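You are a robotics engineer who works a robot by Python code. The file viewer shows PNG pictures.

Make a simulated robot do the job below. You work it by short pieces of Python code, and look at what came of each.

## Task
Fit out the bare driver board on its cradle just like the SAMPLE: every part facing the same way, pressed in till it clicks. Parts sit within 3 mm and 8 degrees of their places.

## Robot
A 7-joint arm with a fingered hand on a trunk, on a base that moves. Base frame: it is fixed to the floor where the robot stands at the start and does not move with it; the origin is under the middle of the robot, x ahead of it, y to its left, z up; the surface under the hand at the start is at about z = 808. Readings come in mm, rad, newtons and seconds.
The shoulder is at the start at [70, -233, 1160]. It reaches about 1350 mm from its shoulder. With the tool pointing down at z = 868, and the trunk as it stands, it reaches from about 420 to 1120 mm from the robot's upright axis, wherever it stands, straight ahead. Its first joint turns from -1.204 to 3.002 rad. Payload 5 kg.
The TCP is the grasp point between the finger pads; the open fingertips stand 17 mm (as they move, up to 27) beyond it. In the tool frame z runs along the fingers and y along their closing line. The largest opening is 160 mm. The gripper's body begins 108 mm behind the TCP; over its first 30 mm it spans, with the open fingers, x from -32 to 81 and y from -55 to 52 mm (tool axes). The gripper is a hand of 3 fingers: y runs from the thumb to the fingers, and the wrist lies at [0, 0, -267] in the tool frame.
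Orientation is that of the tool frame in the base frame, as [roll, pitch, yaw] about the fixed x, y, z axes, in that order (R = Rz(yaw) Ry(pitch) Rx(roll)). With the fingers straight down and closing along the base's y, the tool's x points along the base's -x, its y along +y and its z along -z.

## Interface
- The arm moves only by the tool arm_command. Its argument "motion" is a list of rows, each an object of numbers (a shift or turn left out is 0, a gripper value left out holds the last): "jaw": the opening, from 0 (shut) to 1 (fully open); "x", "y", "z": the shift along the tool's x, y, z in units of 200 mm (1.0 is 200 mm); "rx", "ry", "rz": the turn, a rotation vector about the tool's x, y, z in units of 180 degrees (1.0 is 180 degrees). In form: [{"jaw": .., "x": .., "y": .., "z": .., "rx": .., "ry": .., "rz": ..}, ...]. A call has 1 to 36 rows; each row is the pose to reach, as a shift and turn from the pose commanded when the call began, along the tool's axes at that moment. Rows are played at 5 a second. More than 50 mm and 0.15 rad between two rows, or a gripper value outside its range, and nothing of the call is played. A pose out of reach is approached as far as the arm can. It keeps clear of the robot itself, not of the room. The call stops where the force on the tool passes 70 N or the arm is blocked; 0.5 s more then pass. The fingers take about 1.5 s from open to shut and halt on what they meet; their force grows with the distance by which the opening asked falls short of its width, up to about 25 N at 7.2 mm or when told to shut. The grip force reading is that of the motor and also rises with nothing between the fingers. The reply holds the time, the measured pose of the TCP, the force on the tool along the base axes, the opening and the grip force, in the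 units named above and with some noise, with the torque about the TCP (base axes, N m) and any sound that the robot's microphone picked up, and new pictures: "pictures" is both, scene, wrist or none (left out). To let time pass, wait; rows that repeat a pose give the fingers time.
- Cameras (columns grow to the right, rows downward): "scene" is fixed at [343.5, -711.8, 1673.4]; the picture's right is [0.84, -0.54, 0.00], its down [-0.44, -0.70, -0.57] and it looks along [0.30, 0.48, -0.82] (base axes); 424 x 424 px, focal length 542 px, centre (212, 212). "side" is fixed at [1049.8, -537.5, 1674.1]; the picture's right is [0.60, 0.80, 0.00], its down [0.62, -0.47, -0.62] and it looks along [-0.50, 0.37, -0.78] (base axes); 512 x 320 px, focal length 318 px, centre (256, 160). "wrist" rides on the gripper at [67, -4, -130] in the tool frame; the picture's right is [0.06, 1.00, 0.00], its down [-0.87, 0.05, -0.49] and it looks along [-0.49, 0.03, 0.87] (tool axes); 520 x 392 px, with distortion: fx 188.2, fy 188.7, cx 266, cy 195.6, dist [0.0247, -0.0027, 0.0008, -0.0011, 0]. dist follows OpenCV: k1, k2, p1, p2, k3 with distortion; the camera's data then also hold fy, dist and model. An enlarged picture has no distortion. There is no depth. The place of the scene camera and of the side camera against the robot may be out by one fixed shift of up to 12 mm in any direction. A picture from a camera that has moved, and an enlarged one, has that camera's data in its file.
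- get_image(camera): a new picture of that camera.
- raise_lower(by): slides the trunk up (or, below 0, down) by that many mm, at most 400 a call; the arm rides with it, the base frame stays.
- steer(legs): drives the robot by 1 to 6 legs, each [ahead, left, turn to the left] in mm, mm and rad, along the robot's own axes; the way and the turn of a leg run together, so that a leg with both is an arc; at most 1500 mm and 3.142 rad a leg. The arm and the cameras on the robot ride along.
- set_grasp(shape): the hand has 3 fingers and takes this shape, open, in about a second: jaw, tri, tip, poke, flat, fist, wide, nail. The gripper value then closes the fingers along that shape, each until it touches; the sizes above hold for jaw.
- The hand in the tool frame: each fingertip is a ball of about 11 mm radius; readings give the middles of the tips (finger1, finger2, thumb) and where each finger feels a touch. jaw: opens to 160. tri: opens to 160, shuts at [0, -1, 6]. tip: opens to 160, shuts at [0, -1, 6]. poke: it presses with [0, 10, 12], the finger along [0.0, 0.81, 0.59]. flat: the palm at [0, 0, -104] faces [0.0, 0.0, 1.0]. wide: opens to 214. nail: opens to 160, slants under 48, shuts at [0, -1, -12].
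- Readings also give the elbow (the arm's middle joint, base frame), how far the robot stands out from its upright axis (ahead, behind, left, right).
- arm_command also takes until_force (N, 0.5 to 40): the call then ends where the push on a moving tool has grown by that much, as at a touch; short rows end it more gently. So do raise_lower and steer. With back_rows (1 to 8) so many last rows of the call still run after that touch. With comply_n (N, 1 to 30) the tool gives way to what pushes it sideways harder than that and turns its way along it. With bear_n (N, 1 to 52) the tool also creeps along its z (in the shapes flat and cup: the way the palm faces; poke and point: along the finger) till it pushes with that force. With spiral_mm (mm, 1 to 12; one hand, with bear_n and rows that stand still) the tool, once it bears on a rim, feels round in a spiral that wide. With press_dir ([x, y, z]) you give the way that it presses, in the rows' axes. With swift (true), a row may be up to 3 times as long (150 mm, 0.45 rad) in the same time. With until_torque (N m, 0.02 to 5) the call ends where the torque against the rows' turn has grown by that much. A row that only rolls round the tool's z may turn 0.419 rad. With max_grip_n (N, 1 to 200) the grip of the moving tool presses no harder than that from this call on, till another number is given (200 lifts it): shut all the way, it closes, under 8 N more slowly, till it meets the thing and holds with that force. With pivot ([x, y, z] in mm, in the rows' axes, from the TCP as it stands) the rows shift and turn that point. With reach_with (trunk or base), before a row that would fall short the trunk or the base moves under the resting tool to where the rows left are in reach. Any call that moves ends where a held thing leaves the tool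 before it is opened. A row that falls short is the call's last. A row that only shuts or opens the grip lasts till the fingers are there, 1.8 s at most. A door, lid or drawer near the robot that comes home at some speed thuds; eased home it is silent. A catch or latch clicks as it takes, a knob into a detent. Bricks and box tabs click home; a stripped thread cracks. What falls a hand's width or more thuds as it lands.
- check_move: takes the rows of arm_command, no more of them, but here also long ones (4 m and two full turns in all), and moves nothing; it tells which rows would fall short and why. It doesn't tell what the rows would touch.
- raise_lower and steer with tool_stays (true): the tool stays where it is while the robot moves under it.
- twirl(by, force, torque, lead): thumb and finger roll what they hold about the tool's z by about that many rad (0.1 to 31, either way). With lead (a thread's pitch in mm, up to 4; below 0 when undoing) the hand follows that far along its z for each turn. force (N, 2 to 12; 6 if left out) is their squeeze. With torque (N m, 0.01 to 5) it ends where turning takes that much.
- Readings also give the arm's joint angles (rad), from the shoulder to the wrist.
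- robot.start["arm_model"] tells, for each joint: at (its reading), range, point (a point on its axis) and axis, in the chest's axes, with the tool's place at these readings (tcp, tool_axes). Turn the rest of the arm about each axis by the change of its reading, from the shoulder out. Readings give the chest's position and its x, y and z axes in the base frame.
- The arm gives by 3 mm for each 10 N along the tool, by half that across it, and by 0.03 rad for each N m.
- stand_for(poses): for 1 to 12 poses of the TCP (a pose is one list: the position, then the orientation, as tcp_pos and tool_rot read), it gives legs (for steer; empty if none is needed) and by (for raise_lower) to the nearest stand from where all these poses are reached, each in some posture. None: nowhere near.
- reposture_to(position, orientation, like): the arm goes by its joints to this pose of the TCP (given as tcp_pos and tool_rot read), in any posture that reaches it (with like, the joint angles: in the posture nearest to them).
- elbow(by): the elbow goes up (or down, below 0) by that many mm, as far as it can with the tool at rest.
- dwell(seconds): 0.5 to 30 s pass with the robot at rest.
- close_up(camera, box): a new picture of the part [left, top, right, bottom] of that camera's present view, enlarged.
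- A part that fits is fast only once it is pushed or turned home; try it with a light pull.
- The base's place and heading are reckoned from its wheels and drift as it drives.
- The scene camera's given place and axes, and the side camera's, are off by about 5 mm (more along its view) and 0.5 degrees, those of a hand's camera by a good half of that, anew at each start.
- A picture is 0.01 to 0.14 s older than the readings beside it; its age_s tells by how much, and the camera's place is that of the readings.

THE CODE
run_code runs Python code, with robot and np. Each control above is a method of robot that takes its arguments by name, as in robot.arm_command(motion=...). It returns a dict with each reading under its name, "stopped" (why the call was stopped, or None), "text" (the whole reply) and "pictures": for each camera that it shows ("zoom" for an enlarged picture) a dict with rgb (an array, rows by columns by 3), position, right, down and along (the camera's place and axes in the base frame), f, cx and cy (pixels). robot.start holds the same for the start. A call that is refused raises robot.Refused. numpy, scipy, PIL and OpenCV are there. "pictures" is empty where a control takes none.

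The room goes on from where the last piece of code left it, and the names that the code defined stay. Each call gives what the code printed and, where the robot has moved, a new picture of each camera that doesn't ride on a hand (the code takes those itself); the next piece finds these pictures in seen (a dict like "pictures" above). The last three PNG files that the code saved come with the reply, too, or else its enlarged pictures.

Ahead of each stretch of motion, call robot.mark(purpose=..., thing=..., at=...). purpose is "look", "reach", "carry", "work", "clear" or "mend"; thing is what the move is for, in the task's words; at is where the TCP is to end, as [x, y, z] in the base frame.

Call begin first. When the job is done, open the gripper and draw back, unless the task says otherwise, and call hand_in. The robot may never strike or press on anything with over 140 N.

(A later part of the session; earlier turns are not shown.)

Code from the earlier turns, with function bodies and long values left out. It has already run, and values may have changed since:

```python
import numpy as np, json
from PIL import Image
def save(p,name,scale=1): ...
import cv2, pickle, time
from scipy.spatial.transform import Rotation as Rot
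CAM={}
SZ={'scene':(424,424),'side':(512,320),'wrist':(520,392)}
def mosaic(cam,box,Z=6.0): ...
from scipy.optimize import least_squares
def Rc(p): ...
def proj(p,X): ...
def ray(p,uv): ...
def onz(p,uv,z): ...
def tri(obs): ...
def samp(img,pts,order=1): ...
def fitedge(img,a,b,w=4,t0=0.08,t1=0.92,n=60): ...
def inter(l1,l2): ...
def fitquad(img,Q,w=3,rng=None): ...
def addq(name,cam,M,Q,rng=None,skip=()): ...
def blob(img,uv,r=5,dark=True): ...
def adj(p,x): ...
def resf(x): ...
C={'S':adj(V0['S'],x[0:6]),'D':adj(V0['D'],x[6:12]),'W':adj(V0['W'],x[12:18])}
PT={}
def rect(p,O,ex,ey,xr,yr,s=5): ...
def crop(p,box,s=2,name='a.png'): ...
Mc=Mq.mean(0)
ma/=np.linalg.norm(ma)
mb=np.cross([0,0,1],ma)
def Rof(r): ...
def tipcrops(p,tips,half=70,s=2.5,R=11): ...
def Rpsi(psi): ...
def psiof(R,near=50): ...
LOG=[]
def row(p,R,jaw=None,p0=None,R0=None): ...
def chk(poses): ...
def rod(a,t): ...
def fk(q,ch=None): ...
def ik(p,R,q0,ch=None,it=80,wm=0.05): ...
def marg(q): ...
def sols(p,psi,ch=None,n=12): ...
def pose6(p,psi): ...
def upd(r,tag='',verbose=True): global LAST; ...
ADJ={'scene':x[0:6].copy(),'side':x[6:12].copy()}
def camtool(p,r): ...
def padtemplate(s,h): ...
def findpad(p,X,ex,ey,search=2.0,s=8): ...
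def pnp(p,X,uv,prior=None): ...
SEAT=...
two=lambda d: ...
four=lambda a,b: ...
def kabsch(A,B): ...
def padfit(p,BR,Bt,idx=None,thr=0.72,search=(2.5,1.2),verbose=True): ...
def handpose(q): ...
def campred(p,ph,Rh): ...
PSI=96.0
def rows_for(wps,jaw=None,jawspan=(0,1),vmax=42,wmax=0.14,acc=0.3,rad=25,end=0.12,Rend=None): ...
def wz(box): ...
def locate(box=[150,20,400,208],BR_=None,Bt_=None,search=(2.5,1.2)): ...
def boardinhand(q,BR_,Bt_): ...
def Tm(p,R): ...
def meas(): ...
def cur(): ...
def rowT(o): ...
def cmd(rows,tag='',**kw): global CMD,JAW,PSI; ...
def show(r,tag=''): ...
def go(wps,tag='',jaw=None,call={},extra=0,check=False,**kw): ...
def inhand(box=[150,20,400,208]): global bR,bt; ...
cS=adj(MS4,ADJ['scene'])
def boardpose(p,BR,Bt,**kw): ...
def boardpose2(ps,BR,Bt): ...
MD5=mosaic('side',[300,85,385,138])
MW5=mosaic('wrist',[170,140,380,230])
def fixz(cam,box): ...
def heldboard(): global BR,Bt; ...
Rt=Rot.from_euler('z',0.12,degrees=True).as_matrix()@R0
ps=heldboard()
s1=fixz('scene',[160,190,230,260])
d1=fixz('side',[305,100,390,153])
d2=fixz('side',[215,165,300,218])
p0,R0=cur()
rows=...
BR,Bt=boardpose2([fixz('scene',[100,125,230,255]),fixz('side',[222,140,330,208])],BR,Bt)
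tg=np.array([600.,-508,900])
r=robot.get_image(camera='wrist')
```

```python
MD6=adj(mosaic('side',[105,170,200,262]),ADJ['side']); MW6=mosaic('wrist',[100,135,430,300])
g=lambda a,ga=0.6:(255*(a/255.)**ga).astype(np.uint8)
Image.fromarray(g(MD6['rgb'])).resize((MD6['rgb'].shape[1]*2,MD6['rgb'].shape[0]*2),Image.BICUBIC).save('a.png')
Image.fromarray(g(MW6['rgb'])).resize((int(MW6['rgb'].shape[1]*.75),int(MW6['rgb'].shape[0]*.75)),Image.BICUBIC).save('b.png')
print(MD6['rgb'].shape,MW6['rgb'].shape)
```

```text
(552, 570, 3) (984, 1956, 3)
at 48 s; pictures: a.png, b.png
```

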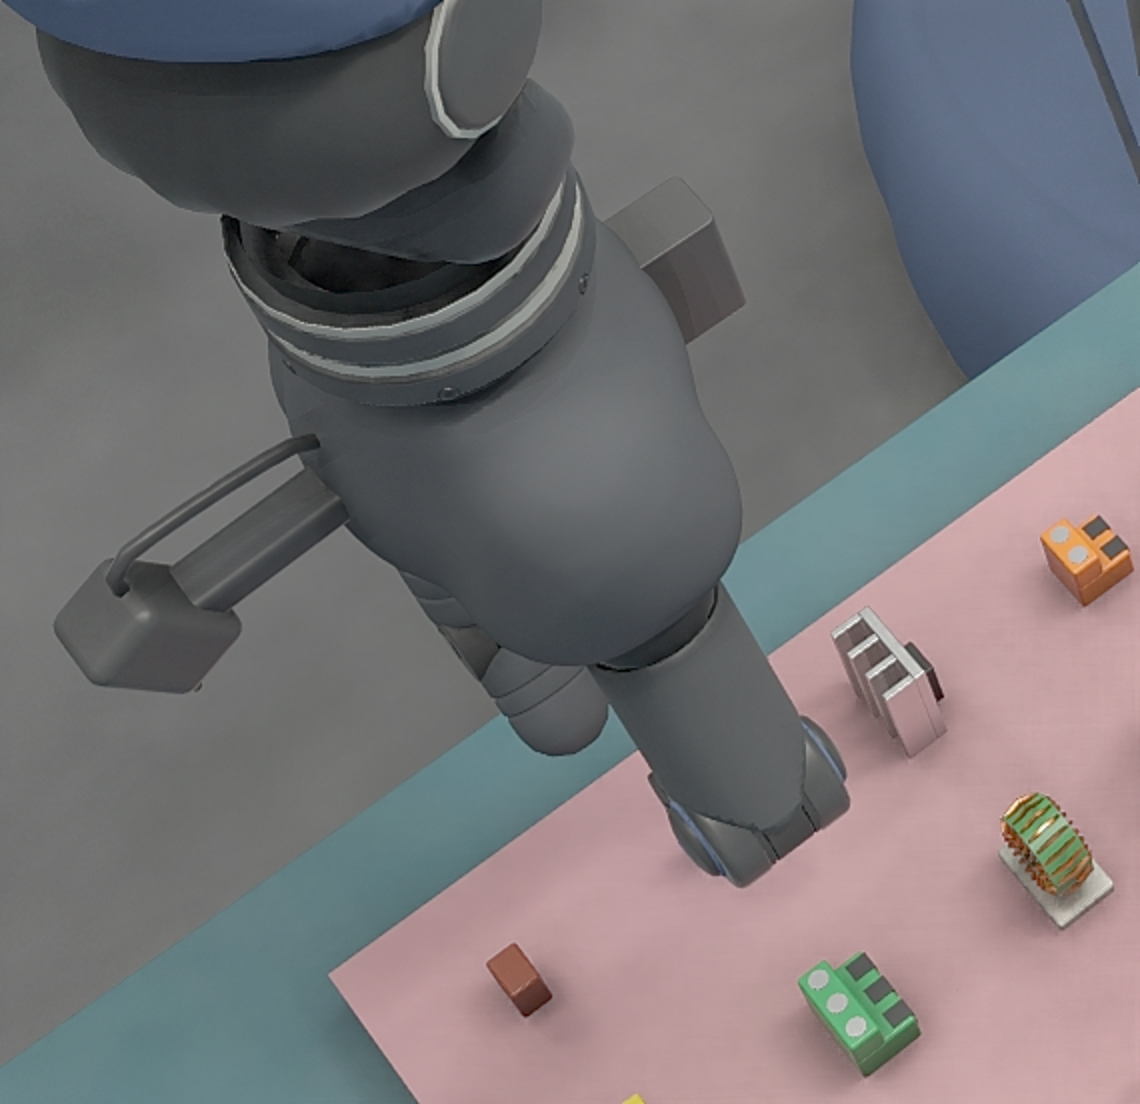

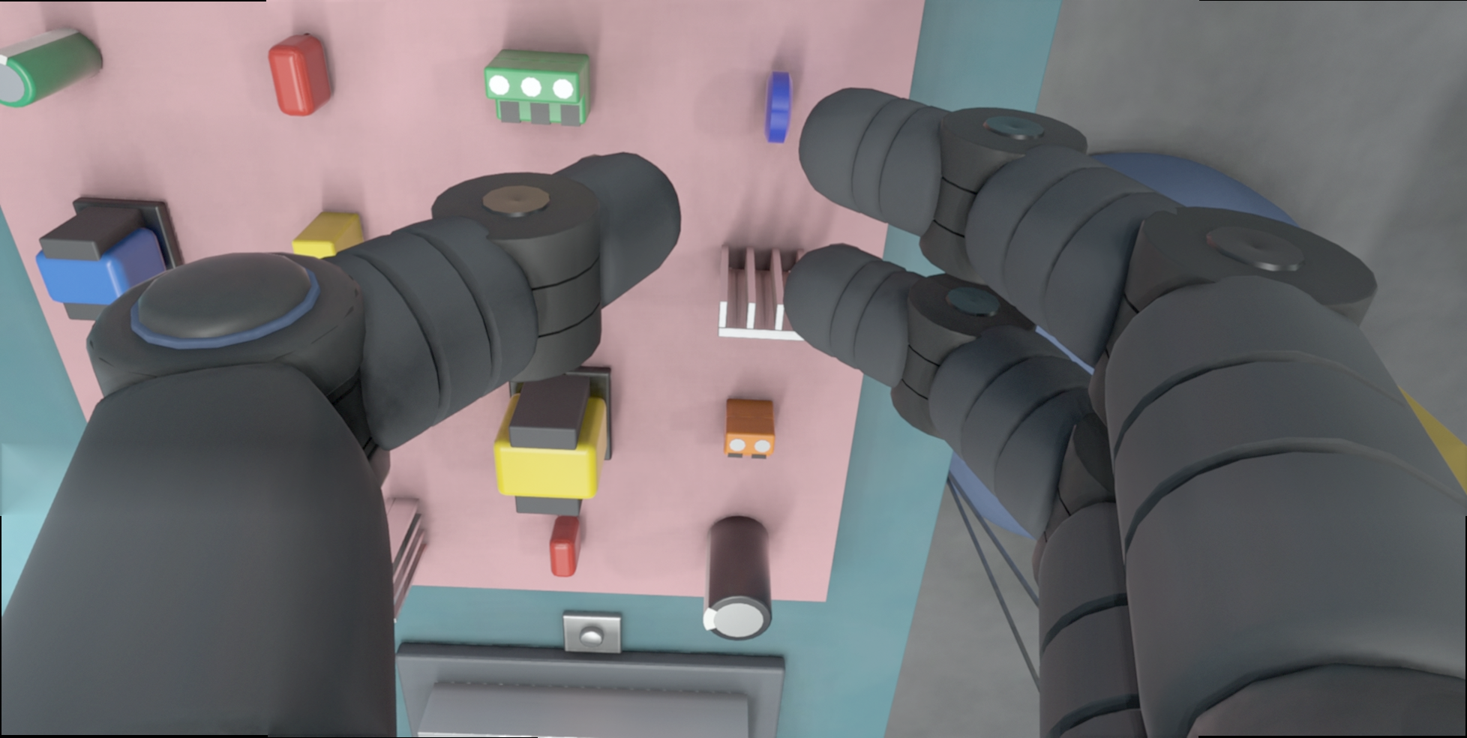

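```python
Wt=campred(MW6,np.zeros(3),np.eye(3))
def onx(p,uv,x_):
    d=ray(p,np.array(uv,float)); return p['position']+d*(x_-p['position'][0])/d[0]
W2_=dict(Wt); W2_['position']=Wt['position']+[30,0,0]
print('dip',tri([(Wt,np.array([1013,127])/.75),(W2_,np.array([972,299])/.75)]))
def ballfit(p,pts,x_):
    d=ray(p,np.array(pts,float))
    f=lambda c:np.linalg.norm(np.cross(np.array([x_,c[0],c[1]])-p['position'],d),axis=1)-c[2]
    return f
f1=ballfit(Wt,np.array([(862,88),(830,96),(808,118),(800,148),(808,178),(830,201)])/.75,15)
f2=ballfit(Wt,np.array([(838,244),(810,251),(791,272),(785,298),(793,325),(812,345)])/.75,-15)
s=least_squares(lambda c:np.r_[f1(c),f2(c)],[20,6,10]); print('finger ball',s.x,np.abs(s.fun).max())
ft=ballfit(Wt,np.array([(622,153),(650,162),(671,184),(680,218),(672,250),(655,268)])/.75,0)
for R_ in (11,11.5,12):
    s=least_squares(lambda c:ft([c[0],c[1],R_]),[-22,4]); print('thumb ball',R_,s.x,np.abs(s.fun).max())
for xx in (26,28): print('pip',onx(Wt,np.array([1255,247])/.75,xx),'dip',onx(Wt,np.array([1013,127])/.75,xx))
for xx in (12,14): print('th dip',onx(Wt,np.array([516,200])/.75,xx),[np.round(onx(Wt,np.array(u)/.75,xx-1),1) for u in [(433,210),(599,200)]])
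for xx in (15,17): print('th pip',onx(Wt,np.array([226,305])/.75,xx),[np.round(onx(Wt,np.array(u)/.75,xx-1),1) for u in [(92,335),(358,295)]])
print([np.round(onx(Wt,np.array(u)/.75,26),1) for u in [(942,120),(1085,142),(1140,222),(1375,280)]])
```

```text
dip (array([26.86776943, 39.32775874, -9.20653339]), [array([-1.1, -0.2]), array([1. , 0.2])])
finger ball [20.38490984  9.40537126 10.36925802] 0.23390274806848943
thumb ball 11 [-21.23416462   8.66622044] 0.31570531857864204
thumb ball 11.5 [-21.84429731   8.23838681] 0.09222477679965735
thumb ball 12 [-22.45516016   7.79737835] 0.3032049269518584
pip [ 26.          57.49494335 -44.13205994] dip [26.         40.38404884 -6.65183939]
pip [ 28.          54.49275633 -48.30081615] dip [ 28.          38.21450875 -12.64445062]
th dip [ 12.         -34.3952717  -12.43775523] [array([ 11. , -46.1, -15.4]), array([ 11. , -22.4,  -8.7])]
th dip [ 14.         -33.29925458 -16.69772782] [array([ 13. , -44.6, -19.4]), array([ 13. , -21.8, -13. ])]
th pip [ 15.         -57.51772795 -50.04163679] [array([ 14. , -68.7, -55.5]), array([ 14. , -45.2, -45. ])]
th pip [ 17.         -55.47098215 -53.10337818] [array([ 16. , -66.3, -58.3]), array([ 16. , -43.7, -48.2])]
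[array([26. , 29.8, -5.3]), array([ 26. ,  49.7, -11.6]), array([ 26. ,  46.3, -39. ]), array([ 26. ,  67.1, -50.7])]
at 48 s; pictures: none, as the robot has not moved
```

```python
def ballres(p,pts,c,r): return np.linalg.norm(np.cross(np.array(c)-p['position'],ray(p,np.array(pts,float))),axis=1)-r
p1=np.array([(862,88),(830,96),(808,118),(800,148),(808,178),(830,201)])/.75; p2=np.array([(838,244),(810,251),(791,272),(785,298),(793,325),(812,345)])/.75
s=least_squares(lambda c:np.r_[ballres(Wt,p1,[15+c[3],c[0],c[1]],c[2]),ballres(Wt,p2,[-15+c[3],c[0],c[1]],c[2])],[20,6,10,0]); print(s.x,np.abs(s.fun).max())
ph5=np.array([575.05410576,182.54034787,877.21779143]); Rh5=Rot.from_rotvec([0.00278,0.00206,0]).as_matrix()@Rpsi(96.189)
W5=campred(MW5,np.zeros(3),np.eye(3))
p1=np.array([(686,82),(645,92),(618,120),(608,160),(617,197),(645,225)]); p2=np.array([(665,291),(628,302),(603,328),(595,362),(604,394),(628,420)]); pt=np.array([(452,173),(488,184),(516,215),(528,260),(519,300),(497,325)])
s=least_squares(lambda c:np.r_[ballres(W5,p1,[15+c[3],c[0],c[1]],c[2]),ballres(W5,p2,[-15+c[3],c[0],c[1]],c[2])],[20,6,10,0]); print(s.x,np.abs(s.fun).max()); fb=s.x
s=least_squares(lambda c:ballres(W5,pt,[fb[3],c[0],c[1]],11.5),[-20,6]); print(s.x,np.abs(s.fun).max()); tb=s.x
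tw=ph5+np.array([[15+fb[3],fb[0],fb[1]],[-15+fb[3],fb[0],fb[1]],[fb[3],tb[0],tb[1]]])@Rh5.T
Image.fromarray(np.vstack([tipcrops(p_,tw,R=10.5) for p_ in [cS,adj(MD5,ADJ['side'])]])).resize((1350,900),Image.BICUBIC).save('a.png')
```

```text
[20.09240973  7.92224428 10.23433693  0.74428727] 0.13408515798464649
[13.26249376  7.2801508   9.74432416  1.74920023] 0.23701815323823716
[-17.71284439   5.20219114] 0.1444773355067781
at 48 s; pictures: a.png
```

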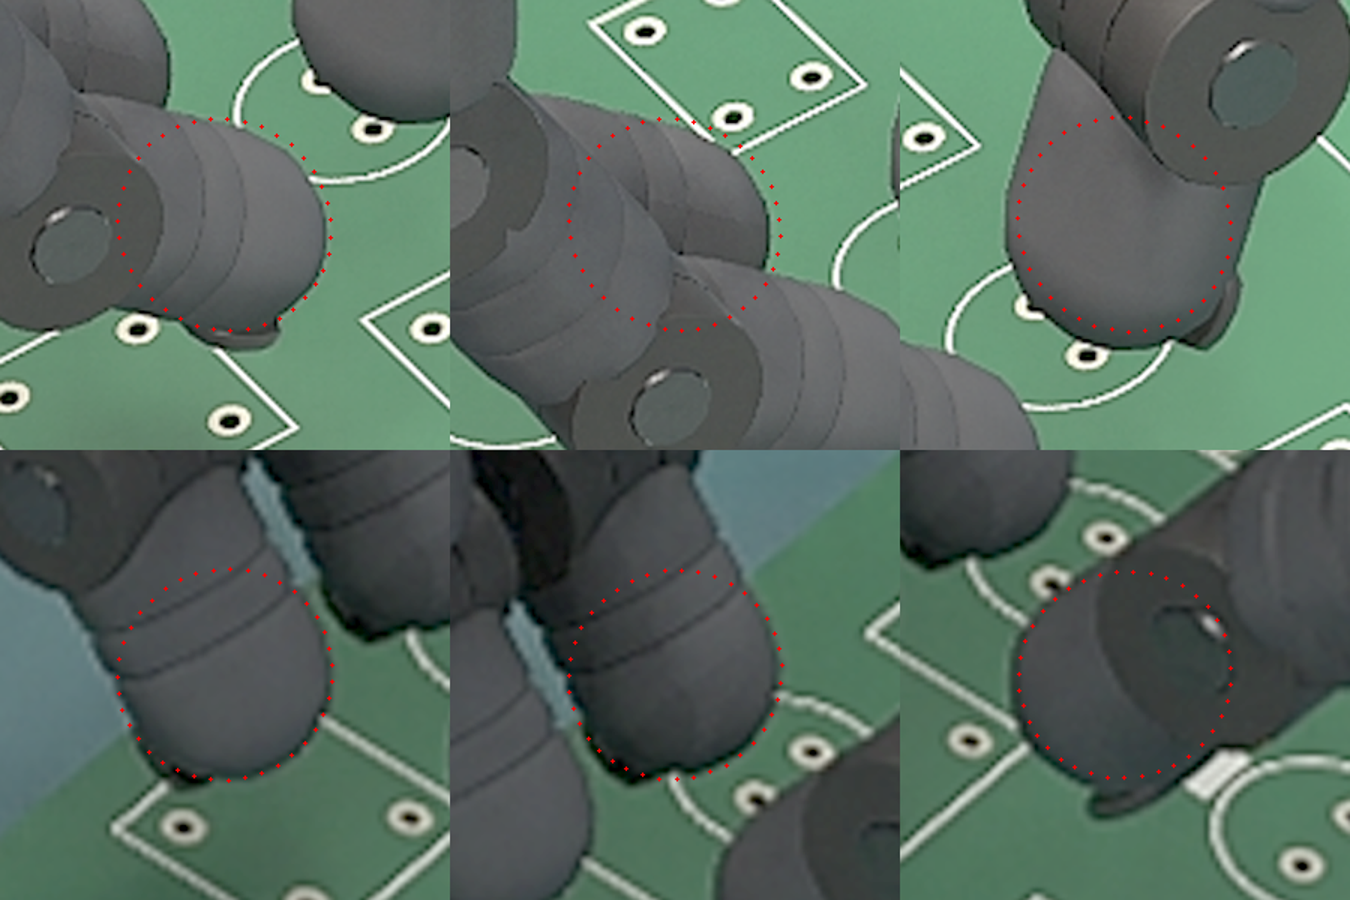

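```python
HC=np.array([66.1,-4.2,-131.5])
MR=np.c_[ma,mb,[0,0,1]]; Mt=Mc.copy()
GRID={'fuse':(-90,-108,13),'discA':(-90,-54,17),'hsA':(-90,0,32),'orange':(-90,54,18.3),'bigA':(-90,108,36),'yelA':(-30,-108,20),'green':(-30,-54,18.3),'toroid':(-30,0,27),'trafoY':(-30,54,31),'redA':(-30,108,13),
'discB':(30,-108,17),'redB':(30,-54,13),'yelB':(30,0,20),'bigB':(30,54,36),'hsB':(30,108,32),'smA':(90,-54,25),'trafoB':(90,0,24),'smB':(90,54,25),'smC':(90,108,25)}
def tile(p,X,R,half=20,s=7,lab=''):
    I=rect(p,X,-R[:,1],-R[:,0],(-half,half),(-half,half),s).copy(); c=half*s
    for t in range(-half,half+1,5):
        L=6 if t%10==0 else 3
        cv2.line(I,(c+t*s,c-L),(c+t*s,c+L),(255,0,255),1); cv2.line(I,(c-L,c+t*s),(c+L,c+t*s),(255,0,255),1)
    cv2.putText(I,lab,(3,14),0,0.5,(255,255,255),1); return I
T=[tile(C['W'],Mt+MR@np.array(v,float),MR,lab=n) for n,v in GRID.items()]; T.append(np.zeros_like(T[0]))
Image.fromarray(np.vstack([np.hstack(T[i*5:i*5+5]) for i in range(4)])).save('a.png')
```

```text
at 48 s; pictures: a.png
```

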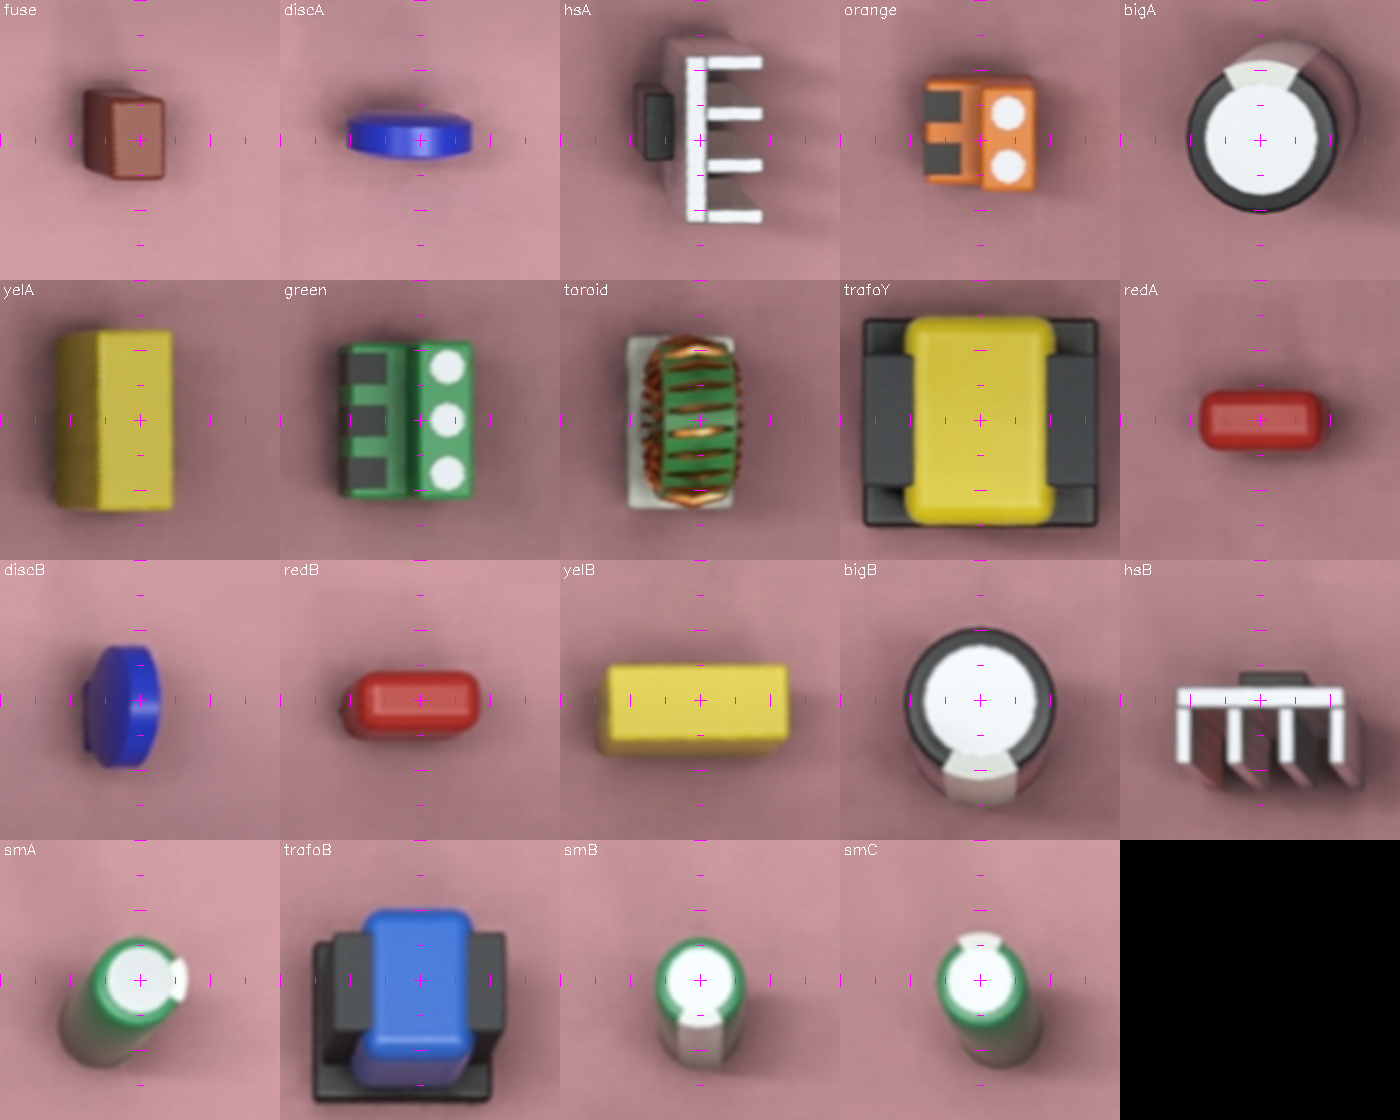

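```python
for t,l in LOG[-6:]: print(t,l['joint angles'],l.get("joints allow a turn about the tool's z of"))
# shapes in the seated orientation (a,b): ('b',a0,a1,b0,b1,h) or ('c',r,h)
SH={'fuse':[('b',-4,4,-6,6,13)],'disc':[('b',-2.5,2.5,-8.8,8.8,13),('b',-2.5,2.5,-6.5,6.5,18)],'red':[('b',-4.5,4.5,-9,9,14)],'yel':[('b',-5.5,5.5,-13,13,20)],
'green':[('b',-11.5,11.5,-8,0,18.3),('b',-11.5,11.5,-8,8,12)],'orange':[('b',-7.7,7.7,0,8,18.3),('b',-7.7,7.7,-8,8,12)],
'hs':[('b',-2,9,-12,12,32),('b',-6.5,0,-5,5,19)],'sm':[('c',6.6,25)],'big':[('c',11,36)],'toroid':[('b',-8,8,-13,13,3),('b',-6.3,6.3,-13,13,22),('b',-6.3,6.3,-9,9,29)],
'trafoY':[('b',-16,16,-18,18,3.5),('b',-9.5,9.5,-17,17,30),('b',-15,15,-10.5,10.5,31.3)],'trafoB':[('b',-12,12,-13,13,3.5),('b',-7,7,-12,12,23),('b',-10.5,10.5,-7.5,7.5,24.2)]}
kind=lambda n:n if n in SH else n.rstrip('ABC123')
# yaw of each part on the mat against its seated orientation
MYAW={'fuse':90,'discA':0,'hsA':-90,'orange':180,'bigA':180,'yelA':90,'green':0,'toroid':90,'trafoY':0,'redA':0,'discB':90,'redB':0,'yelB':0,'bigB':0,'hsB':180,'smA':90,'trafoB':0,'smB':0,'smC':180}
SYM={'fuse','disc','red','yel','toroid','trafoY','trafoB'}
def sdf(kd,P):
    out=np.full(len(P),1e9)
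    for s in SH[kd]:
        if s[0]=='b': dx=np.maximum(s[1]-P[:,0],P[:,0]-s[2]); dy=np.maximum(s[3]-P[:,1],P[:,1]-s[4]); dz=P[:,2]-s[5]; D=np.c_[dx,dy,dz]
        else: D=np.c_[np.hypot(P[:,0],P[:,1])-s[1],P[:,2]-s[2]]
        out=np.minimum(out,np.linalg.norm(np.maximum(D,0),axis=1)+np.minimum(D.max(1),0))
    return out
def handsph(yf,yt,hc):
    S=[]
    def cap(a,b,r0,r1,n=5):
        for t in np.linspace(0,1,n): S.append([*(np.array(a)*(1-t)+np.array(b)*t),r0*(1-t)+r1*t])
    for x_ in (15,-15):
        cap((x_,yf,hc),(x_,yf+19,hc+18.6),10,10.5); cap((x_,yf+19,hc+18.6),(x_,yf+36,hc+55),10.5,12); S.append([x_,yf+19,hc+18.6,12]); cap((x_-4,yf+5,hc-10.3),(x_+4,yf+5,hc-10.3),2,2,2); cap((x_-4,yf+11,hc-5),(x_+4,yf+11,hc-5),2,2,2)
    cap((0,yt,hc+1.8),(0,yt-12,hc+24.5),11.7,12.3); cap((0,yt-12,hc+24.5),(0,yt-35,hc+61),12.3,15); S.append([0,yt-12,hc+24.5,13.7]); cap((-5,yt-6,hc-10.3),(5,yt-6,hc-10.3),2,2,2); cap((-5,yt-12,hc-3),(5,yt-12,hc-3),2,2,2)
    return np.array(S)
HCEN={'fuse':12.8,'red':12.8,'disc':12.8,'green':12.8,'orange':12.8,'yel':14.5,'trafoB':17,'sm':19,'toroid':16,'trafoY':24,'hs':26,'big':29}
def R2(d): c,s=np.cos(np.radians(d)),np.sin(np.radians(d)); return np.array([[c,-s],[s,c]])
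def toPart(S,rel):  # rel: hand yaw against the part's seated frame (0: closing along b, fingers at +b; 90: fingers at -a)
    return np.c_[(S[:,:2]*[-1,1])@R2(rel).T,S[:,2]]
def contact(kd,rel,hc):
    ys=np.arange(45,-10,-0.1)
    def first(x_,sg,h,r):
        d=sdf(kd,toPart(np.c_[np.full(len(ys),x_),sg*ys,np.full(len(ys),h)],rel))-r; i=np.argmax(d<0); return sg*ys[i] if d[i]<0 else np.nan
    return (first(15,1,hc,10)+first(-15,1,hc,10))/2, first(0,-1,hc+1.8,11.7)
RELS={'fuse':[90,-90],'red':[90,-90],'disc':[90,-90],'yel':[90,-90],'green':[0,180],'orange':[0,180],'hs':[90,-90],'toroid':[90,-90],'trafoY':[0,90,180,-90],'trafoB':[0,90,180,-90],'sm':list(range(-90,270,15)),'big':list(range(-90,270,15))}
CON={(kd,rel):contact(kd,rel,HCEN[kd]) for kd in RELS for rel in RELS[kd]}
for kd in RELS: print(kd,[(rel,np.round(CON[kd,rel],1).tolist(),round(CON[kd,rel][0]-CON[kd,rel][1]-21.7,1)) for rel in RELS[kd] if rel%90==0][:(1 if kd in('sm','big') else 4)])
def clear(kd,rel,yaw,at,others,op=4.0,hc=None):
    yf,yt=CON[kd,rel] if (kd,rel) in CON else contact(kd,rel,hc or HCEN[kd]); S=np.vstack([handsph(yf+op,yt-op,hc or HCEN[kd]),handsph(yf,yt,hc or HCEN[kd])]); P=toPart(S,rel+yaw); P[:,:2]+=at; out={}
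    for n,(pos,yw) in others.items():
        Q=P.copy(); Q[:,:2]=(P[:,:2]-pos)@R2(yw); out[n]=(sdf(kind(n),Q)-S[:,3]).min()
    return out
MATP={n:(np.array(GRID[n][:2],float),MYAW[n]) for n in GRID}; SEATP={n:(np.array(v,float),0) for n,v in SEAT.items()}
for n in SEAT:
    kd=kind(n)
    for rel in RELS[kd]:
        if rel%90: continue
        c=clear(kd,rel,0,SEATP[n][0],{m:v for m,v in SEATP.items() if m!=n}); print('seat',n,rel,{m:round(v) for m,v in c.items() if v<2.5})
```

```text
lift board n=5 [1.585, -0.079, -2.115, 1.677, -1.028, -0.045, 0.026] [3.142, -3.316]
carry board n=17 [1.581, 0.478, -2.173, 2.0, -1.018, -0.253, -0.218] [3.316, -2.793]
board on pins n=10 [1.56, 0.473, -2.18, 1.983, -1.007, -0.269, -0.23] [3.316, -2.793]
release board n=7 [1.676, 0.539, -2.145, 2.07, -1.066, -0.162, -0.215] [3.316, -2.793]
tip [1.674, 0.539, -2.145, 2.07, -1.068, -0.162, -0.215] None
to mat n=13 [1.667, 1.206, -2.119, 1.937, -1.129, -0.133, -0.984] [4.014, -1.92]
fuse [(90, [8.3, -15.5], np.float64(2.1)), (-90, [8.3, -15.5], np.float64(2.1))]
red [(90, [12.5, -16.1], np.float64(6.9)), (-90, [12.5, -16.1], np.float64(6.9))]
disc [(90, [10.3, -14.2], np.float64(2.8)), (-90, [10.3, -14.2], np.float64(2.8))]
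yel [(90, [15.2, -17.2], np.float64(10.7)), (-90, [15.2, -17.2], np.float64(10.7))]
green [(0, [17.3, -19.7], np.float64(15.3)), (180, [17.3, -19.4], np.float64(15.0))]
orange [(0, [14.8, -19.4], np.float64(12.5)), (180, [14.7, -19.7], np.float64(12.7))]
hs [(90, [11.5, -20.7], np.float64(10.5)), (-90, [18.5, -14.2], np.float64(11.0))]
toroid [(90, [16.0, -18.0], np.float64(12.3)), (-90, [16.0, -18.0], np.float64(12.3))]
trafoY [(0, [25.3, -28.7], np.float64(32.3)), (90, [23.9, -26.7], np.float64(28.9)), (180, [25.3, -28.7], np.float64(32.3)), (-90, [23.9, -26.7], np.float64(28.9))]
trafoB [(0, [18.0, -23.7], np.float64(20.0)), (90, [17.1, -22.2], np.float64(17.6)), (180, [18.0, -23.7], np.float64(20.0)), (-90, [17.1, -22.2], np.float64(17.6))]
sm [(-90, [7.1, -18.3], np.float64(3.7))]
big [(-90, [14.6, -22.7], np.float64(15.6))]
seat green 0 {'fuse': -5}
seat green 180 {'fuse': 1}
seat fuse 90 {'yel1': 0, 'toroid': -5}
seat fuse -90 {'yel1': 0, 'toroid': -3}
seat yel1 90 {'toroid': -1, 'big1': -15}
seat yel1 -90 {'big1': -9}
seat hs1 90 {'big1': 0, 'trafoY': -5}
seat hs1 -90 {'trafoY': -2}
seat hs2 90 {'trafoY': -5}
seat hs2 -90 {}
seat sm1 -90 {'orange': 0}
seat sm1 0 {'hs2': -4}
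seat sm1 90 {}
seat sm1 180 {'hs2': -8}
seat disc1 90 {'green': -2, 'yel2': 1}
seat disc1 -90 {'green': 0}
seat toroid 90 {'yel2': 0, 'big2': -9}
seat toroid -90 {'yel1': 2, 'yel2': 2}
seat big1 -90 {'big2': -1}
seat big1 0 {'trafoY': -7}
seat big1 90 {'big2': -5, 'trafoB': 2}
seat big1 180 {'toroid': -3, 'trafoY': 0}
seat trafoY 0 {'big1': -5, 'sm2': -5}
seat trafoY 90 {'hs1': -4, 'trafoB': -5}
seat trafoY 180 {'big1': -11}
seat trafoY -90 {'hs1': -5, 'hs2': -5, 'trafoB': 2, 'red1': 1}
seat sm2 -90 {'hs2': 1}
seat sm2 0 {'trafoY': -4, 'orange': -5}
seat sm2 90 {'hs2': 2}
seat sm2 180 {'trafoY': -10}
seat orange 0 {'sm2': -2}
seat orange 180 {'sm2': -11}
seat disc2 90 {'yel2': -2}
seat disc2 -90 {'yel2': -2}
seat yel2 90 {'toroid': -3}
seat yel2 -90 {'toroid': -8}
seat big2 -90 {'big1': -5}
seat big2 0 {'trafoB': -4}
seat big2 90 {'big1': -1}
seat big2 180 {'yel2': -3, 'trafoB': 1}
seat trafoB 0 {'big2': -8, 'red1': -7}
seat trafoB 90 {'big1': 1, 'trafoY': -5}
seat trafoB 180 {'big2': -17}
seat trafoB -90 {'big1': -12, 'trafoY': -12}
seat red1 90 {'trafoY': -9, 'trafoB': 2, 'red2': 1}
seat red1 -90 {'trafoY': -12, 'sm2': 2, 'trafoB': 2, 'red2': 1}
seat red2 90 {'sm2': -2, 'red1': 1, 'sm3': 1}
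seat red2 -90 {'trafoY': 2, 'sm2': 0, 'red1': 1, 'sm3': 1}
seat sm3 -90 {'red2': -3}
seat sm3 0 {}
seat sm3 90 {'orange': 0, 'red2': -3}
seat sm3 180 {'red2': -5}
at 48 s; pictures: none, as the robot has not moved
```

```python
SN=list(SEAT); MN=list(GRID)
def wrap(r): return (r+90)%360-90
def tables():
    global SC,MC
    SC={(n,rel):clear(kind(n),rel,0,SEATP[n][0],{m:v for m,v in SEATP.items() if m!=n},op=3.0) for n in SN for rel in RELS[kind(n)]}
    MC={(n,rel):clear(kind(n),rel,MYAW[n],MATP[n][0],{m:v for m,v in MATP.items() if m!=n},op=4.0) for n in MN for rel in RELS[kind(n)]}
    SC={k_:{m:v for m,v in d.items() if v<6} for k_,d in SC.items()}; MC={k_:{m:v for m,v in d.items() if v<6} for k_,d in MC.items()}
tables()
for (n,rel),d in MC.items():
    if rel%90==0 and any(v<3 for v in d.values()): print('mat',n,rel,{m:round(v) for m,v in d.items() if v<3})
pen=lambda c: max(0,6-c)**2*0.1+(max(0,1.0-c)*6)
def plan(done=(),psi0=96,first=None,W=1500,ban=lambda s,m,rel,rp:0):
    beam=[(0,frozenset(d[0] for d in done),frozenset(d[1] for d in done),psi0,())]
    for step in range(19-len(done)):
        nxt={}
        for c,fs,um,ps,hist in beam:
            for s in SN:
                if s in fs or (step==0 and first and kind(s)!=first and s!=first): continue
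                kd=kind(s)
                for rel in RELS[kd]:
                    if rel>225 or (-90<rel<-75): continue
                    cs=min([v for m,v in SC[s,rel].items() if m in fs],default=6)
                    if cs<-3: continue
                    c1=pen(cs)+(1.5+(2 if SEAT[s][1]>0 else 0) if rel==-90 else 0)+(0.15 if rel%90 else 0)
                    best=None
                    for m in MN:
                        if m in um or kind(m)!=kd: continue
                        for rp in ([rel,wrap(rel+180)] if kd in SYM else [rel]):
                            cm=min([v for o,v in MC[m,rp].items() if o not in um],default=6)
                            for pp in (6+MYAW[m]+rp+k_ for k_ in (-360,0,360)):
                                if not -100<=pp<=190: continue
                                cc=c+c1+pen(cm)+(max(0,abs(pp-ps)-60)+max(0,abs(pp-6-rel)-60))/150+ban(s,m,rel,rp)
                                fs2=fs|{s}; um2=um|{m}; key=(fs2,um2)
                                if key not in nxt or nxt[key][0]>cc: nxt[key]=(cc,fs2,um2,6+rel,hist+((s,m,pp,6+rel,rp,round(cm,1),round(cs,1)),))
        hc_={}
        def h(fs):
            if fs not in hc_: hc_[fs]=sum(min(pen(min([v for m,v in SC[s,rel].items() if m in fs],default=6))+(1.5 if rel==-90 else 0) for rel in RELS[kind(s)] if rel<=225) for s in SN if s not in fs)
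            return hc_[fs]
        beam=sorted(nxt.values(),key=lambda b:b[0]+h(b[1]))[:W]
    return beam[0]
t=time.time(); b=plan(W=250); print(time.time()-t,b[0])
for h_ in b[4]: print(*h_)
```

```text
mat orange 0 {'hsA': 3, 'bigA': -6}
mat orange 180 {'bigA': -1}
mat green 0 {'toroid': -2}
mat green 180 {'yelA': 2, 'toroid': 1}
mat toroid 90 {'trafoY': -4}
mat toroid -90 {'trafoY': -6}
mat trafoY 0 {'toroid': 0}
mat trafoY 90 {'bigB': -1}
mat trafoY 180 {'toroid': 1}
mat trafoY -90 {'bigB': -1}
mat redA -90 {'bigA': 2}
mat bigB 180 {'hsB': 1}
mat trafoB 0 {'smA': 3}
mat trafoB 180 {'smB': 3}
mat smB -90 {'bigB': 3}
2.333843946456909 19.671175613661557
sm1 smB 96 96 90 6 6
disc1 discA 96 96 90 6 6
red1 redB 96 96 90 6 6
trafoB trafoB 96 96 90 6 6
sm3 smA 96 6 0 6 6
hs1 hsB -84 96 90 6 6
red2 redA 96 96 90 4.0 1.3
hs2 hsA 6 96 90 6 6
trafoY trafoY 186 186 180 1.2 6
disc2 discB 186 96 90 6 6
fuse fuse 186 96 90 6 6
yel1 yelB 96 96 90 4.0 6
big1 bigB 66 66 60 6 6
big2 bigA 141 -39 -45 6 5.1
orange orange 6 186 180 6 6
yel2 yelA 186 96 90 6 6
toroid toroid 6 -84 -90 6 2.4
sm2 smC -84 96 90 6 2.8
green green 186 186 180 6 1.1
at 48 s; pictures: none, as the robot has not moved
```

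```python
res={}
for first in ['yel','disc','hs','red','trafoB']:
    t=time.time(); b=plan(W=2000,first=first); res[first]=b; print(first,round(time.time()-t),round(b[0],1),b[4][0],min(min(h_[5:]) for h_ in b[4]))
for h_ in res['yel'][4]: print(*h_)
print()
for h_ in res['disc'][4]: print(*h_)
```

```text
yel 15 25.6 ('yel1', 'yelB', 96, 96, 90, np.float64(4.0), 6) 0.4
disc 14 19.3 ('disc1', 'discA', 96, 96, 90, 6, 6) 1.1
hs 15 19.3 ('hs1', 'hsA', 6, 96, 90, 6, 6) 1.1
red 14 19.3 ('red1', 'redB', 96, 96, 90, 6, 6) 1.1
trafoB 13 19.6 ('trafoB', 'trafoB', 96, 96, 90, 6, 6) 1.1
yel1 yelB 96 96 90 4.0 6
sm1 smB 96 96 90 6 6
disc1 discA 96 96 90 6 6
red1 redB 96 96 90 6 6
trafoB trafoB 96 96 90 6 6
sm3 smA 96 6 0 6 6
hs1 hsB -84 96 90 6 6
hs2 hsA 6 96 90 6 6
green green 186 186 180 1.1 6
trafoY trafoY 186 186 180 1.2 6
disc2 discB 186 96 90 6 6
big1 bigB 66 66 60 6 6
fuse fuse 6 96 -90 6 0.4
big2 bigA 141 -39 -45 6 5.1
orange orange 6 186 180 6 6
yel2 yelA 186 96 90 6 6
red2 redA 96 96 90 6 1.3
toroid toroid 6 -84 -90 6 2.4
sm2 smC -84 96 90 6 2.8

disc1 discA 96 96 90 6 6
sm1 smB 96 96 90 6 6
red1 redB 96 96 90 6 6
trafoB trafoB 96 96 90 6 6
sm3 smA 96 6 0 6 6
hs1 hsB -84 96 90 6 6
fuse fuse 186 96 90 6 6
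yel1 yelB 96 96 90 4.0 6
hs2 hsA 6 96 90 6 6
trafoY trafoY 186 186 180 1.2 6
disc2 discB 186 96 90 6 6
big1 bigB 66 66 60 6 6
big2 bigA 141 -39 -45 6 5.1
orange orange 6 186 180 6 6
yel2 yelA 186 96 90 6 6
red2 redA 96 96 90 6 1.3
toroid toroid 6 -84 -90 6 2.4
sm2 smC -84 96 90 6 2.8
green green 186 186 180 6 1.1
at 48 s; pictures: none, as the robot has not moved
```

```python
MATE=[]
Mq=np.array([PT[f'mat{i}'] for i in range(4)])
for i in range(4):
    a,b=Mq[i],Mq[(i+1)%4]; d=(b-a)/np.linalg.norm(b-a); n=np.cross(d,[0,0,1]); n*=np.sign(n@(a-Mc))
    for t in np.linspace(0.02,0.98,70): MATE.append((a+(b-a)*t,d,n,i))
def matloc(p,ph,Rh,verbose=True):
    img=p['rgb'].astype(np.float32); ch=(img[...,0]-img[...,1])[...,None]; H,W=img.shape[:2]; q0=campred(p,ph,Rh); q=q0
    for wmm in (5,2.5):
        obs=[]
        for X,d,n,i in MATE:
            if (X-q['position'])@q['along']<30: continue
            u=proj(q,X); t=proj(q,X+d)-u; t/=np.linalg.norm(t); nn=np.array([-t[1],t[0]]); sc=(proj(q,X+n)-u)@nn; nn*=np.sign(sc); w=max(abs(sc)*wmm,5)
            ss=np.arange(-w,w+.01,0.25); P=u+ss[:,None]*nn
            if P.min()<3 or P[:,0].max()>W-3 or P[:,1].max()>H-3: continue
            v=sum(samp(ch,P+k_*t)[:,0] for k_ in(-1,0,1))/3; lum=samp(img,P).sum(1)
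            vi,vo=v[:4].mean(),v[-4:].mean()
            if not(vi>22 and vo<-18 and lum.min()>170): continue
            m=(vi+vo)/2; cr=np.where((v[:-1]>=m)&(v[1:]<m))[0]
            if len(cr)!=1: continue
            j=cr[0]; obs.append((X,u+(ss[j]+0.25*(v[j]-m)/(v[j]-v[j+1]))*nn,nn,i))
        X=np.array([o[0] for o in obs]);U=np.array([o[1] for o in obs]);N=np.array([o[2] for o in obs])
        f=lambda x_:np.r_[((proj(adj(q0,x_),X)-U)*N).sum(1)/0.5,x_[:3]/2,x_[3:]/0.005]
        s=least_squares(f,np.zeros(6),loss='soft_l1',x_scale=[1,1,1,.005,.005,.005]); q=adj(q0,s.x)
    if verbose: print('   mat edges',np.bincount([o[3] for o in obs],minlength=4),'rms',np.sqrt(np.mean(s.fun[:-6]**2)).round(2)*0.5)
    return q
DOFF=np.array([1.6,0.2,-2.2])
def wide(Z=2.0,box=[0,0,520,392]): return mosaic('wrist',box,Z)
def report(q,tag=''):
    global TRUE
    ph,Rh=handpose(q); TRUE=(ph,Rh); p0,R0=cur(); pm,Rm=meas()
    LOC.append((tag,ph,Rh,p0,R0,pm,Rm))
    print(f'   true {np.round(ph,1)} psi {psiof(Rh,PSI):.2f} | true-cmd {np.round(ph-p0,1)} {np.round(Rot.from_matrix(Rh@R0.T).as_rotvec(),3)} | true-read {np.round(ph-pm,1)} {np.round(Rot.from_matrix(Rh@Rm.T).as_rotvec(),3)}')
    return ph,Rh
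LOC=[]
t=time.time(); p=wide(); print(time.time()-t,p['rgb'].shape); pm,Rm=meas(); q=matloc(p,pm+DOFF,Rm); ph,Rh=report(q,'hover'); print(p['position']-q['position'])
```

```text
5.712241888046265 (769, 1008, 3)
   mat edges [37 52 67 49] rms 0.115
   true [ 601.8 -508.5  897. ] psi 96.12 | true-cmd [ 1.8 -0.5 -3. ] [-0.001  0.001  0.001] | true-read [ 1.3  0.7 -2.7] [-0.004 -0.001  0.   ]
[-0.63858891 -1.15736264 -0.9456065 ]
at 48 s; pictures: 244_zoom.png, 245_zoom.png, 246_zoom.png
```

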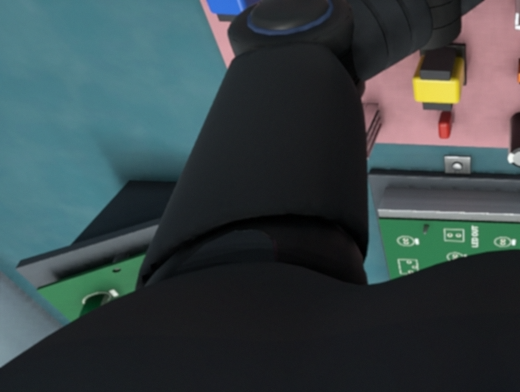

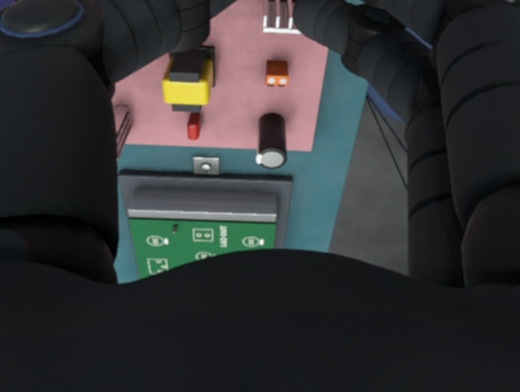

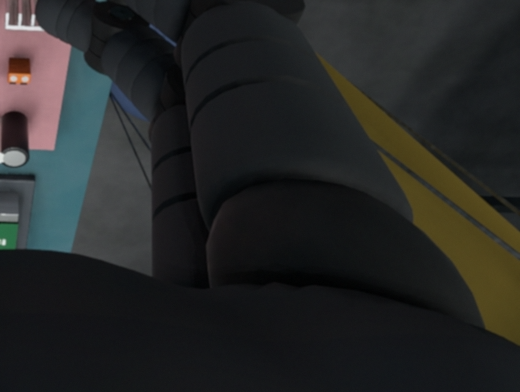

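```python
OFFM=ph-cur()[0]; MYW=np.degrees(np.arctan2(ma[1],ma[0]))
def Rz(d): return Rot.from_euler('z',d,degrees=True).as_matrix()
def partT(m): return Tm(Mt+MR@np.r_[MATP[m][0],0],Rz(MYW+MYAW[m]))
def grasp_in_part(kd,rel,hc=None,dy=0):
    hc=hc or HCEN[kd]; yf,yt=contact(kd,rel,hc); y0=(yf+yt)/2+0.85+dy
    return Tm(Rz(rel)@[0,y0,0]+[0,0,hc+6],Rpsi(rel))
def blank(): Image.new('RGB',(8,8)).save('z.png')
def wire(kd):
    L=[]
    for s in SH[kd]:
        if s[0]=='b':
            c=[(s[1],s[3]),(s[2],s[3]),(s[2],s[4]),(s[1],s[4])]
            for i in range(4):
                a,b=c[i],c[(i+1)%4]; L+=[((*a,s[5]),(*b,s[5])),((*a,0),(*b,0)),((*a,0),(*a,s[5]))]
        else:
            an=np.linspace(0,2*np.pi,25)
            for zz in (0,s[2]):
                for i in range(24): L.append(((s[1]*np.cos(an[i]),s[1]*np.sin(an[i]),zz),(s[1]*np.cos(an[i+1]),s[1]*np.sin(an[i+1]),zz)))
            L.append(((-s[1]+2,0,s[2]),(-s[1]-2,0,s[2])))
    return np.array(L,float)
def overlay(p,T,kd,centre=None,half=30,size=480,extra=None,gamma=0.75):
    X=T[:3,3]+T[:3,:3]@[0,0,max(s[-1] for s in SH[kd])/2] if centre is None else centre
    uv=proj(p,X); h=p['f']*half/((X-p['position'])@p['along']); sc=size/2/h
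    M=np.array([[sc,0,size/2-0.5-(uv[0]-0.5)*sc],[0,sc,size/2-0.5-(uv[1]-0.5)*sc]])
    im=g(cv2.warpAffine(p['rgb'],M,(size,size),flags=cv2.INTER_CUBIC),gamma)
    L=wire(kd)@T[:3,:3].T+T[:3,3]
    for a,b in L:
        n=max(2,int(np.linalg.norm(a-b)/1.3))
        for q_ in (proj(p,np.linspace(a,b,n))-uv)*sc+size/2-0.5: cv2.circle(im,(int(q_[0]*8),int(q_[1]*8)),6,(255,0,255),-1,cv2.LINE_AA,3)
    if extra is not None:
        for q_ in (proj(p,extra)-uv)*sc+size/2-0.5: cv2.circle(im,(int(q_[0]*8),int(q_[1]*8)),12,(255,40,0),-1,cv2.LINE_AA,3)
    return im
def fixat(cam,X,mm=None):
    c=adj(CAM[cam],ADJ[cam]); u=proj(c,X); W,H=SZ[cam]; w,h=W/12,H/12
    u=np.clip(u,[w,h],[W-w,H-h]); return fixz(cam,[u[0]-w,u[1]-h,u[0]+w,u[1]+h])
def handz(): return wz([207,125,327,215.5])
PART='hsA'; REL=90; G=grasp_in_part('hs',90); Tg=partT(PART)@G; tg=Tg[:3,3]-OFFM; ps=psiof(Tg[:3,:3]); print(tg,ps)
robot.mark(purpose='reach',thing='heatsink on the mat',at=[float(v) for v in tg])
r=go([(np.r_[tg[:2],885],ps),(tg,ps)],'to hsA',check=True,rad=12,vmax=22)
def matlook():
    p=wide(2.0,[0,0,520,330]); pm,Rm=meas(); q=matloc(p,pm+DOFF,Rm); return report(q)
ph,Rh=matlook(); TH=Tm(ph,Rh); E=np.linalg.inv(Tg)@TH; print('hand off the grasp (tool axes)',np.round(E[:3,3],2),np.round(Rot.from_matrix(E[:3,:3]).as_rotvec(),3))
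Image.fromarray(np.hstack([overlay(campred(handz(),ph,Rh),partT(PART),'hs'),overlay(fixat('side',partT(PART)[:3,3]+[0,0,20]),partT(PART),'hs')])).save('a.png')
```

```text
[ 584.13313989 -458.16962405  846.86905532] 6.0441223010807335
[to hsA n=16] t=51.5 p=[584.7, -458.8, 847.5] psi=5.9 tilt=[-0.004, 0.001] F=[1.2, -0.4, 0.4] w=21.4 gf=0.1 stop=None 
   track [ 0.6 -0.6  0.6] [ 0.001  0.004 -0.002]
   mat edges [10 40 21  9] rms 0.395
   true [ 586.8 -458.1  844.9] psi 6.04 | true-cmd [ 2.7  0.1 -1.9] [ 0.002  0.008 -0.   ] | true-read [ 2.1  0.7 -2.6] [0.    0.004 0.002]
hand off the grasp (tool axes) [-0.92  0.57 -1.11] [-0.002  0.008  0.   ]
at 51 s; pictures: scene, side, a.png
```

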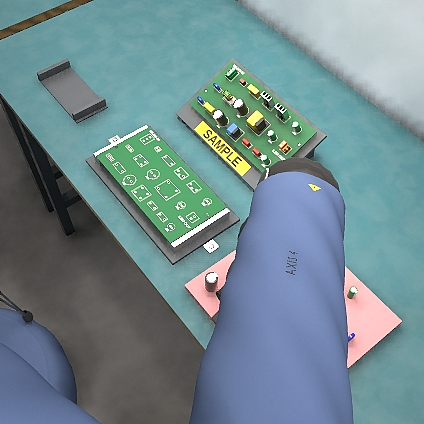

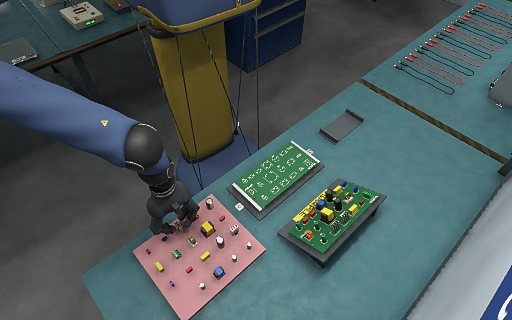

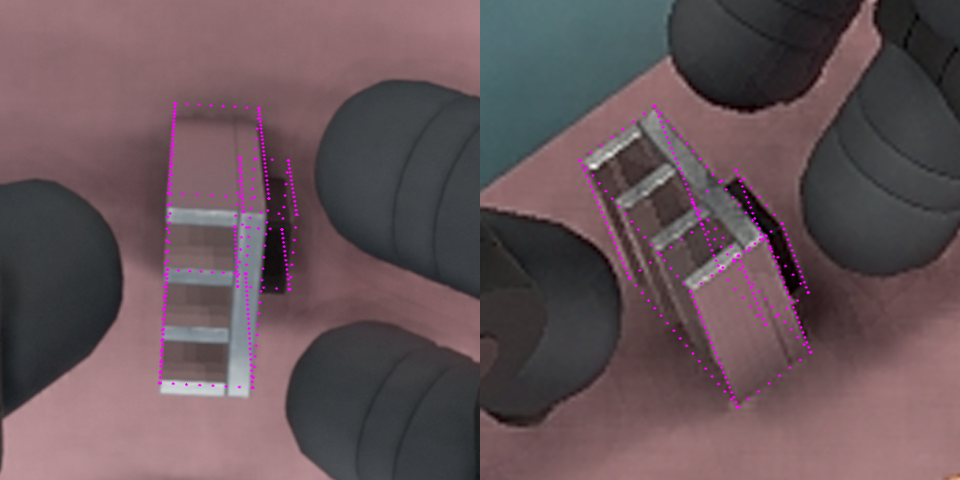

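```python
p=wide(2.0,[0,0,520,330]); pm,Rm=meas(); q=matloc(p,pm+DOFF,Rm); I=p['rgb'].copy()
for X,d,n,i in MATE:
    if (X-q['position'])@q['along']>30:
        u=proj(q,X); cv2.circle(I,(int((u[0]-.5)*8),int((u[1]-.5)*8)),6,(255,255,0),-1,cv2.LINE_AA,3)
for m in GRID:
    T=partT(m); L=wire(kind(m))@T[:3,:3].T+T[:3,3]
    for a,b in L:
        if (a-q['position'])@q['along']>30:
            for u in proj(q,np.linspace(a,b,4)): cv2.circle(I,(int((u[0]-.5)*8),int((u[1]-.5)*8)),3,(255,0,255),-1,cv2.LINE_AA,3)
Image.fromarray(I).resize((int(I.shape[1]*1.5),int(I.shape[0]*1.5)),Image.BICUBIC).save('a.png')
z=handz(); print(z['f'],z['cx'],z['cy'],z['position'],p['position'],q['position'])
```

```text
mat edges [11 40 21 10] rms 0.415
817.9 255.2 305.2 [ 518.4 -470.3  977.4] [ 518.4 -470.3  977.4] [ 522.62777542 -469.39566873  976.93262609]
at 51 s; pictures: a.png
```

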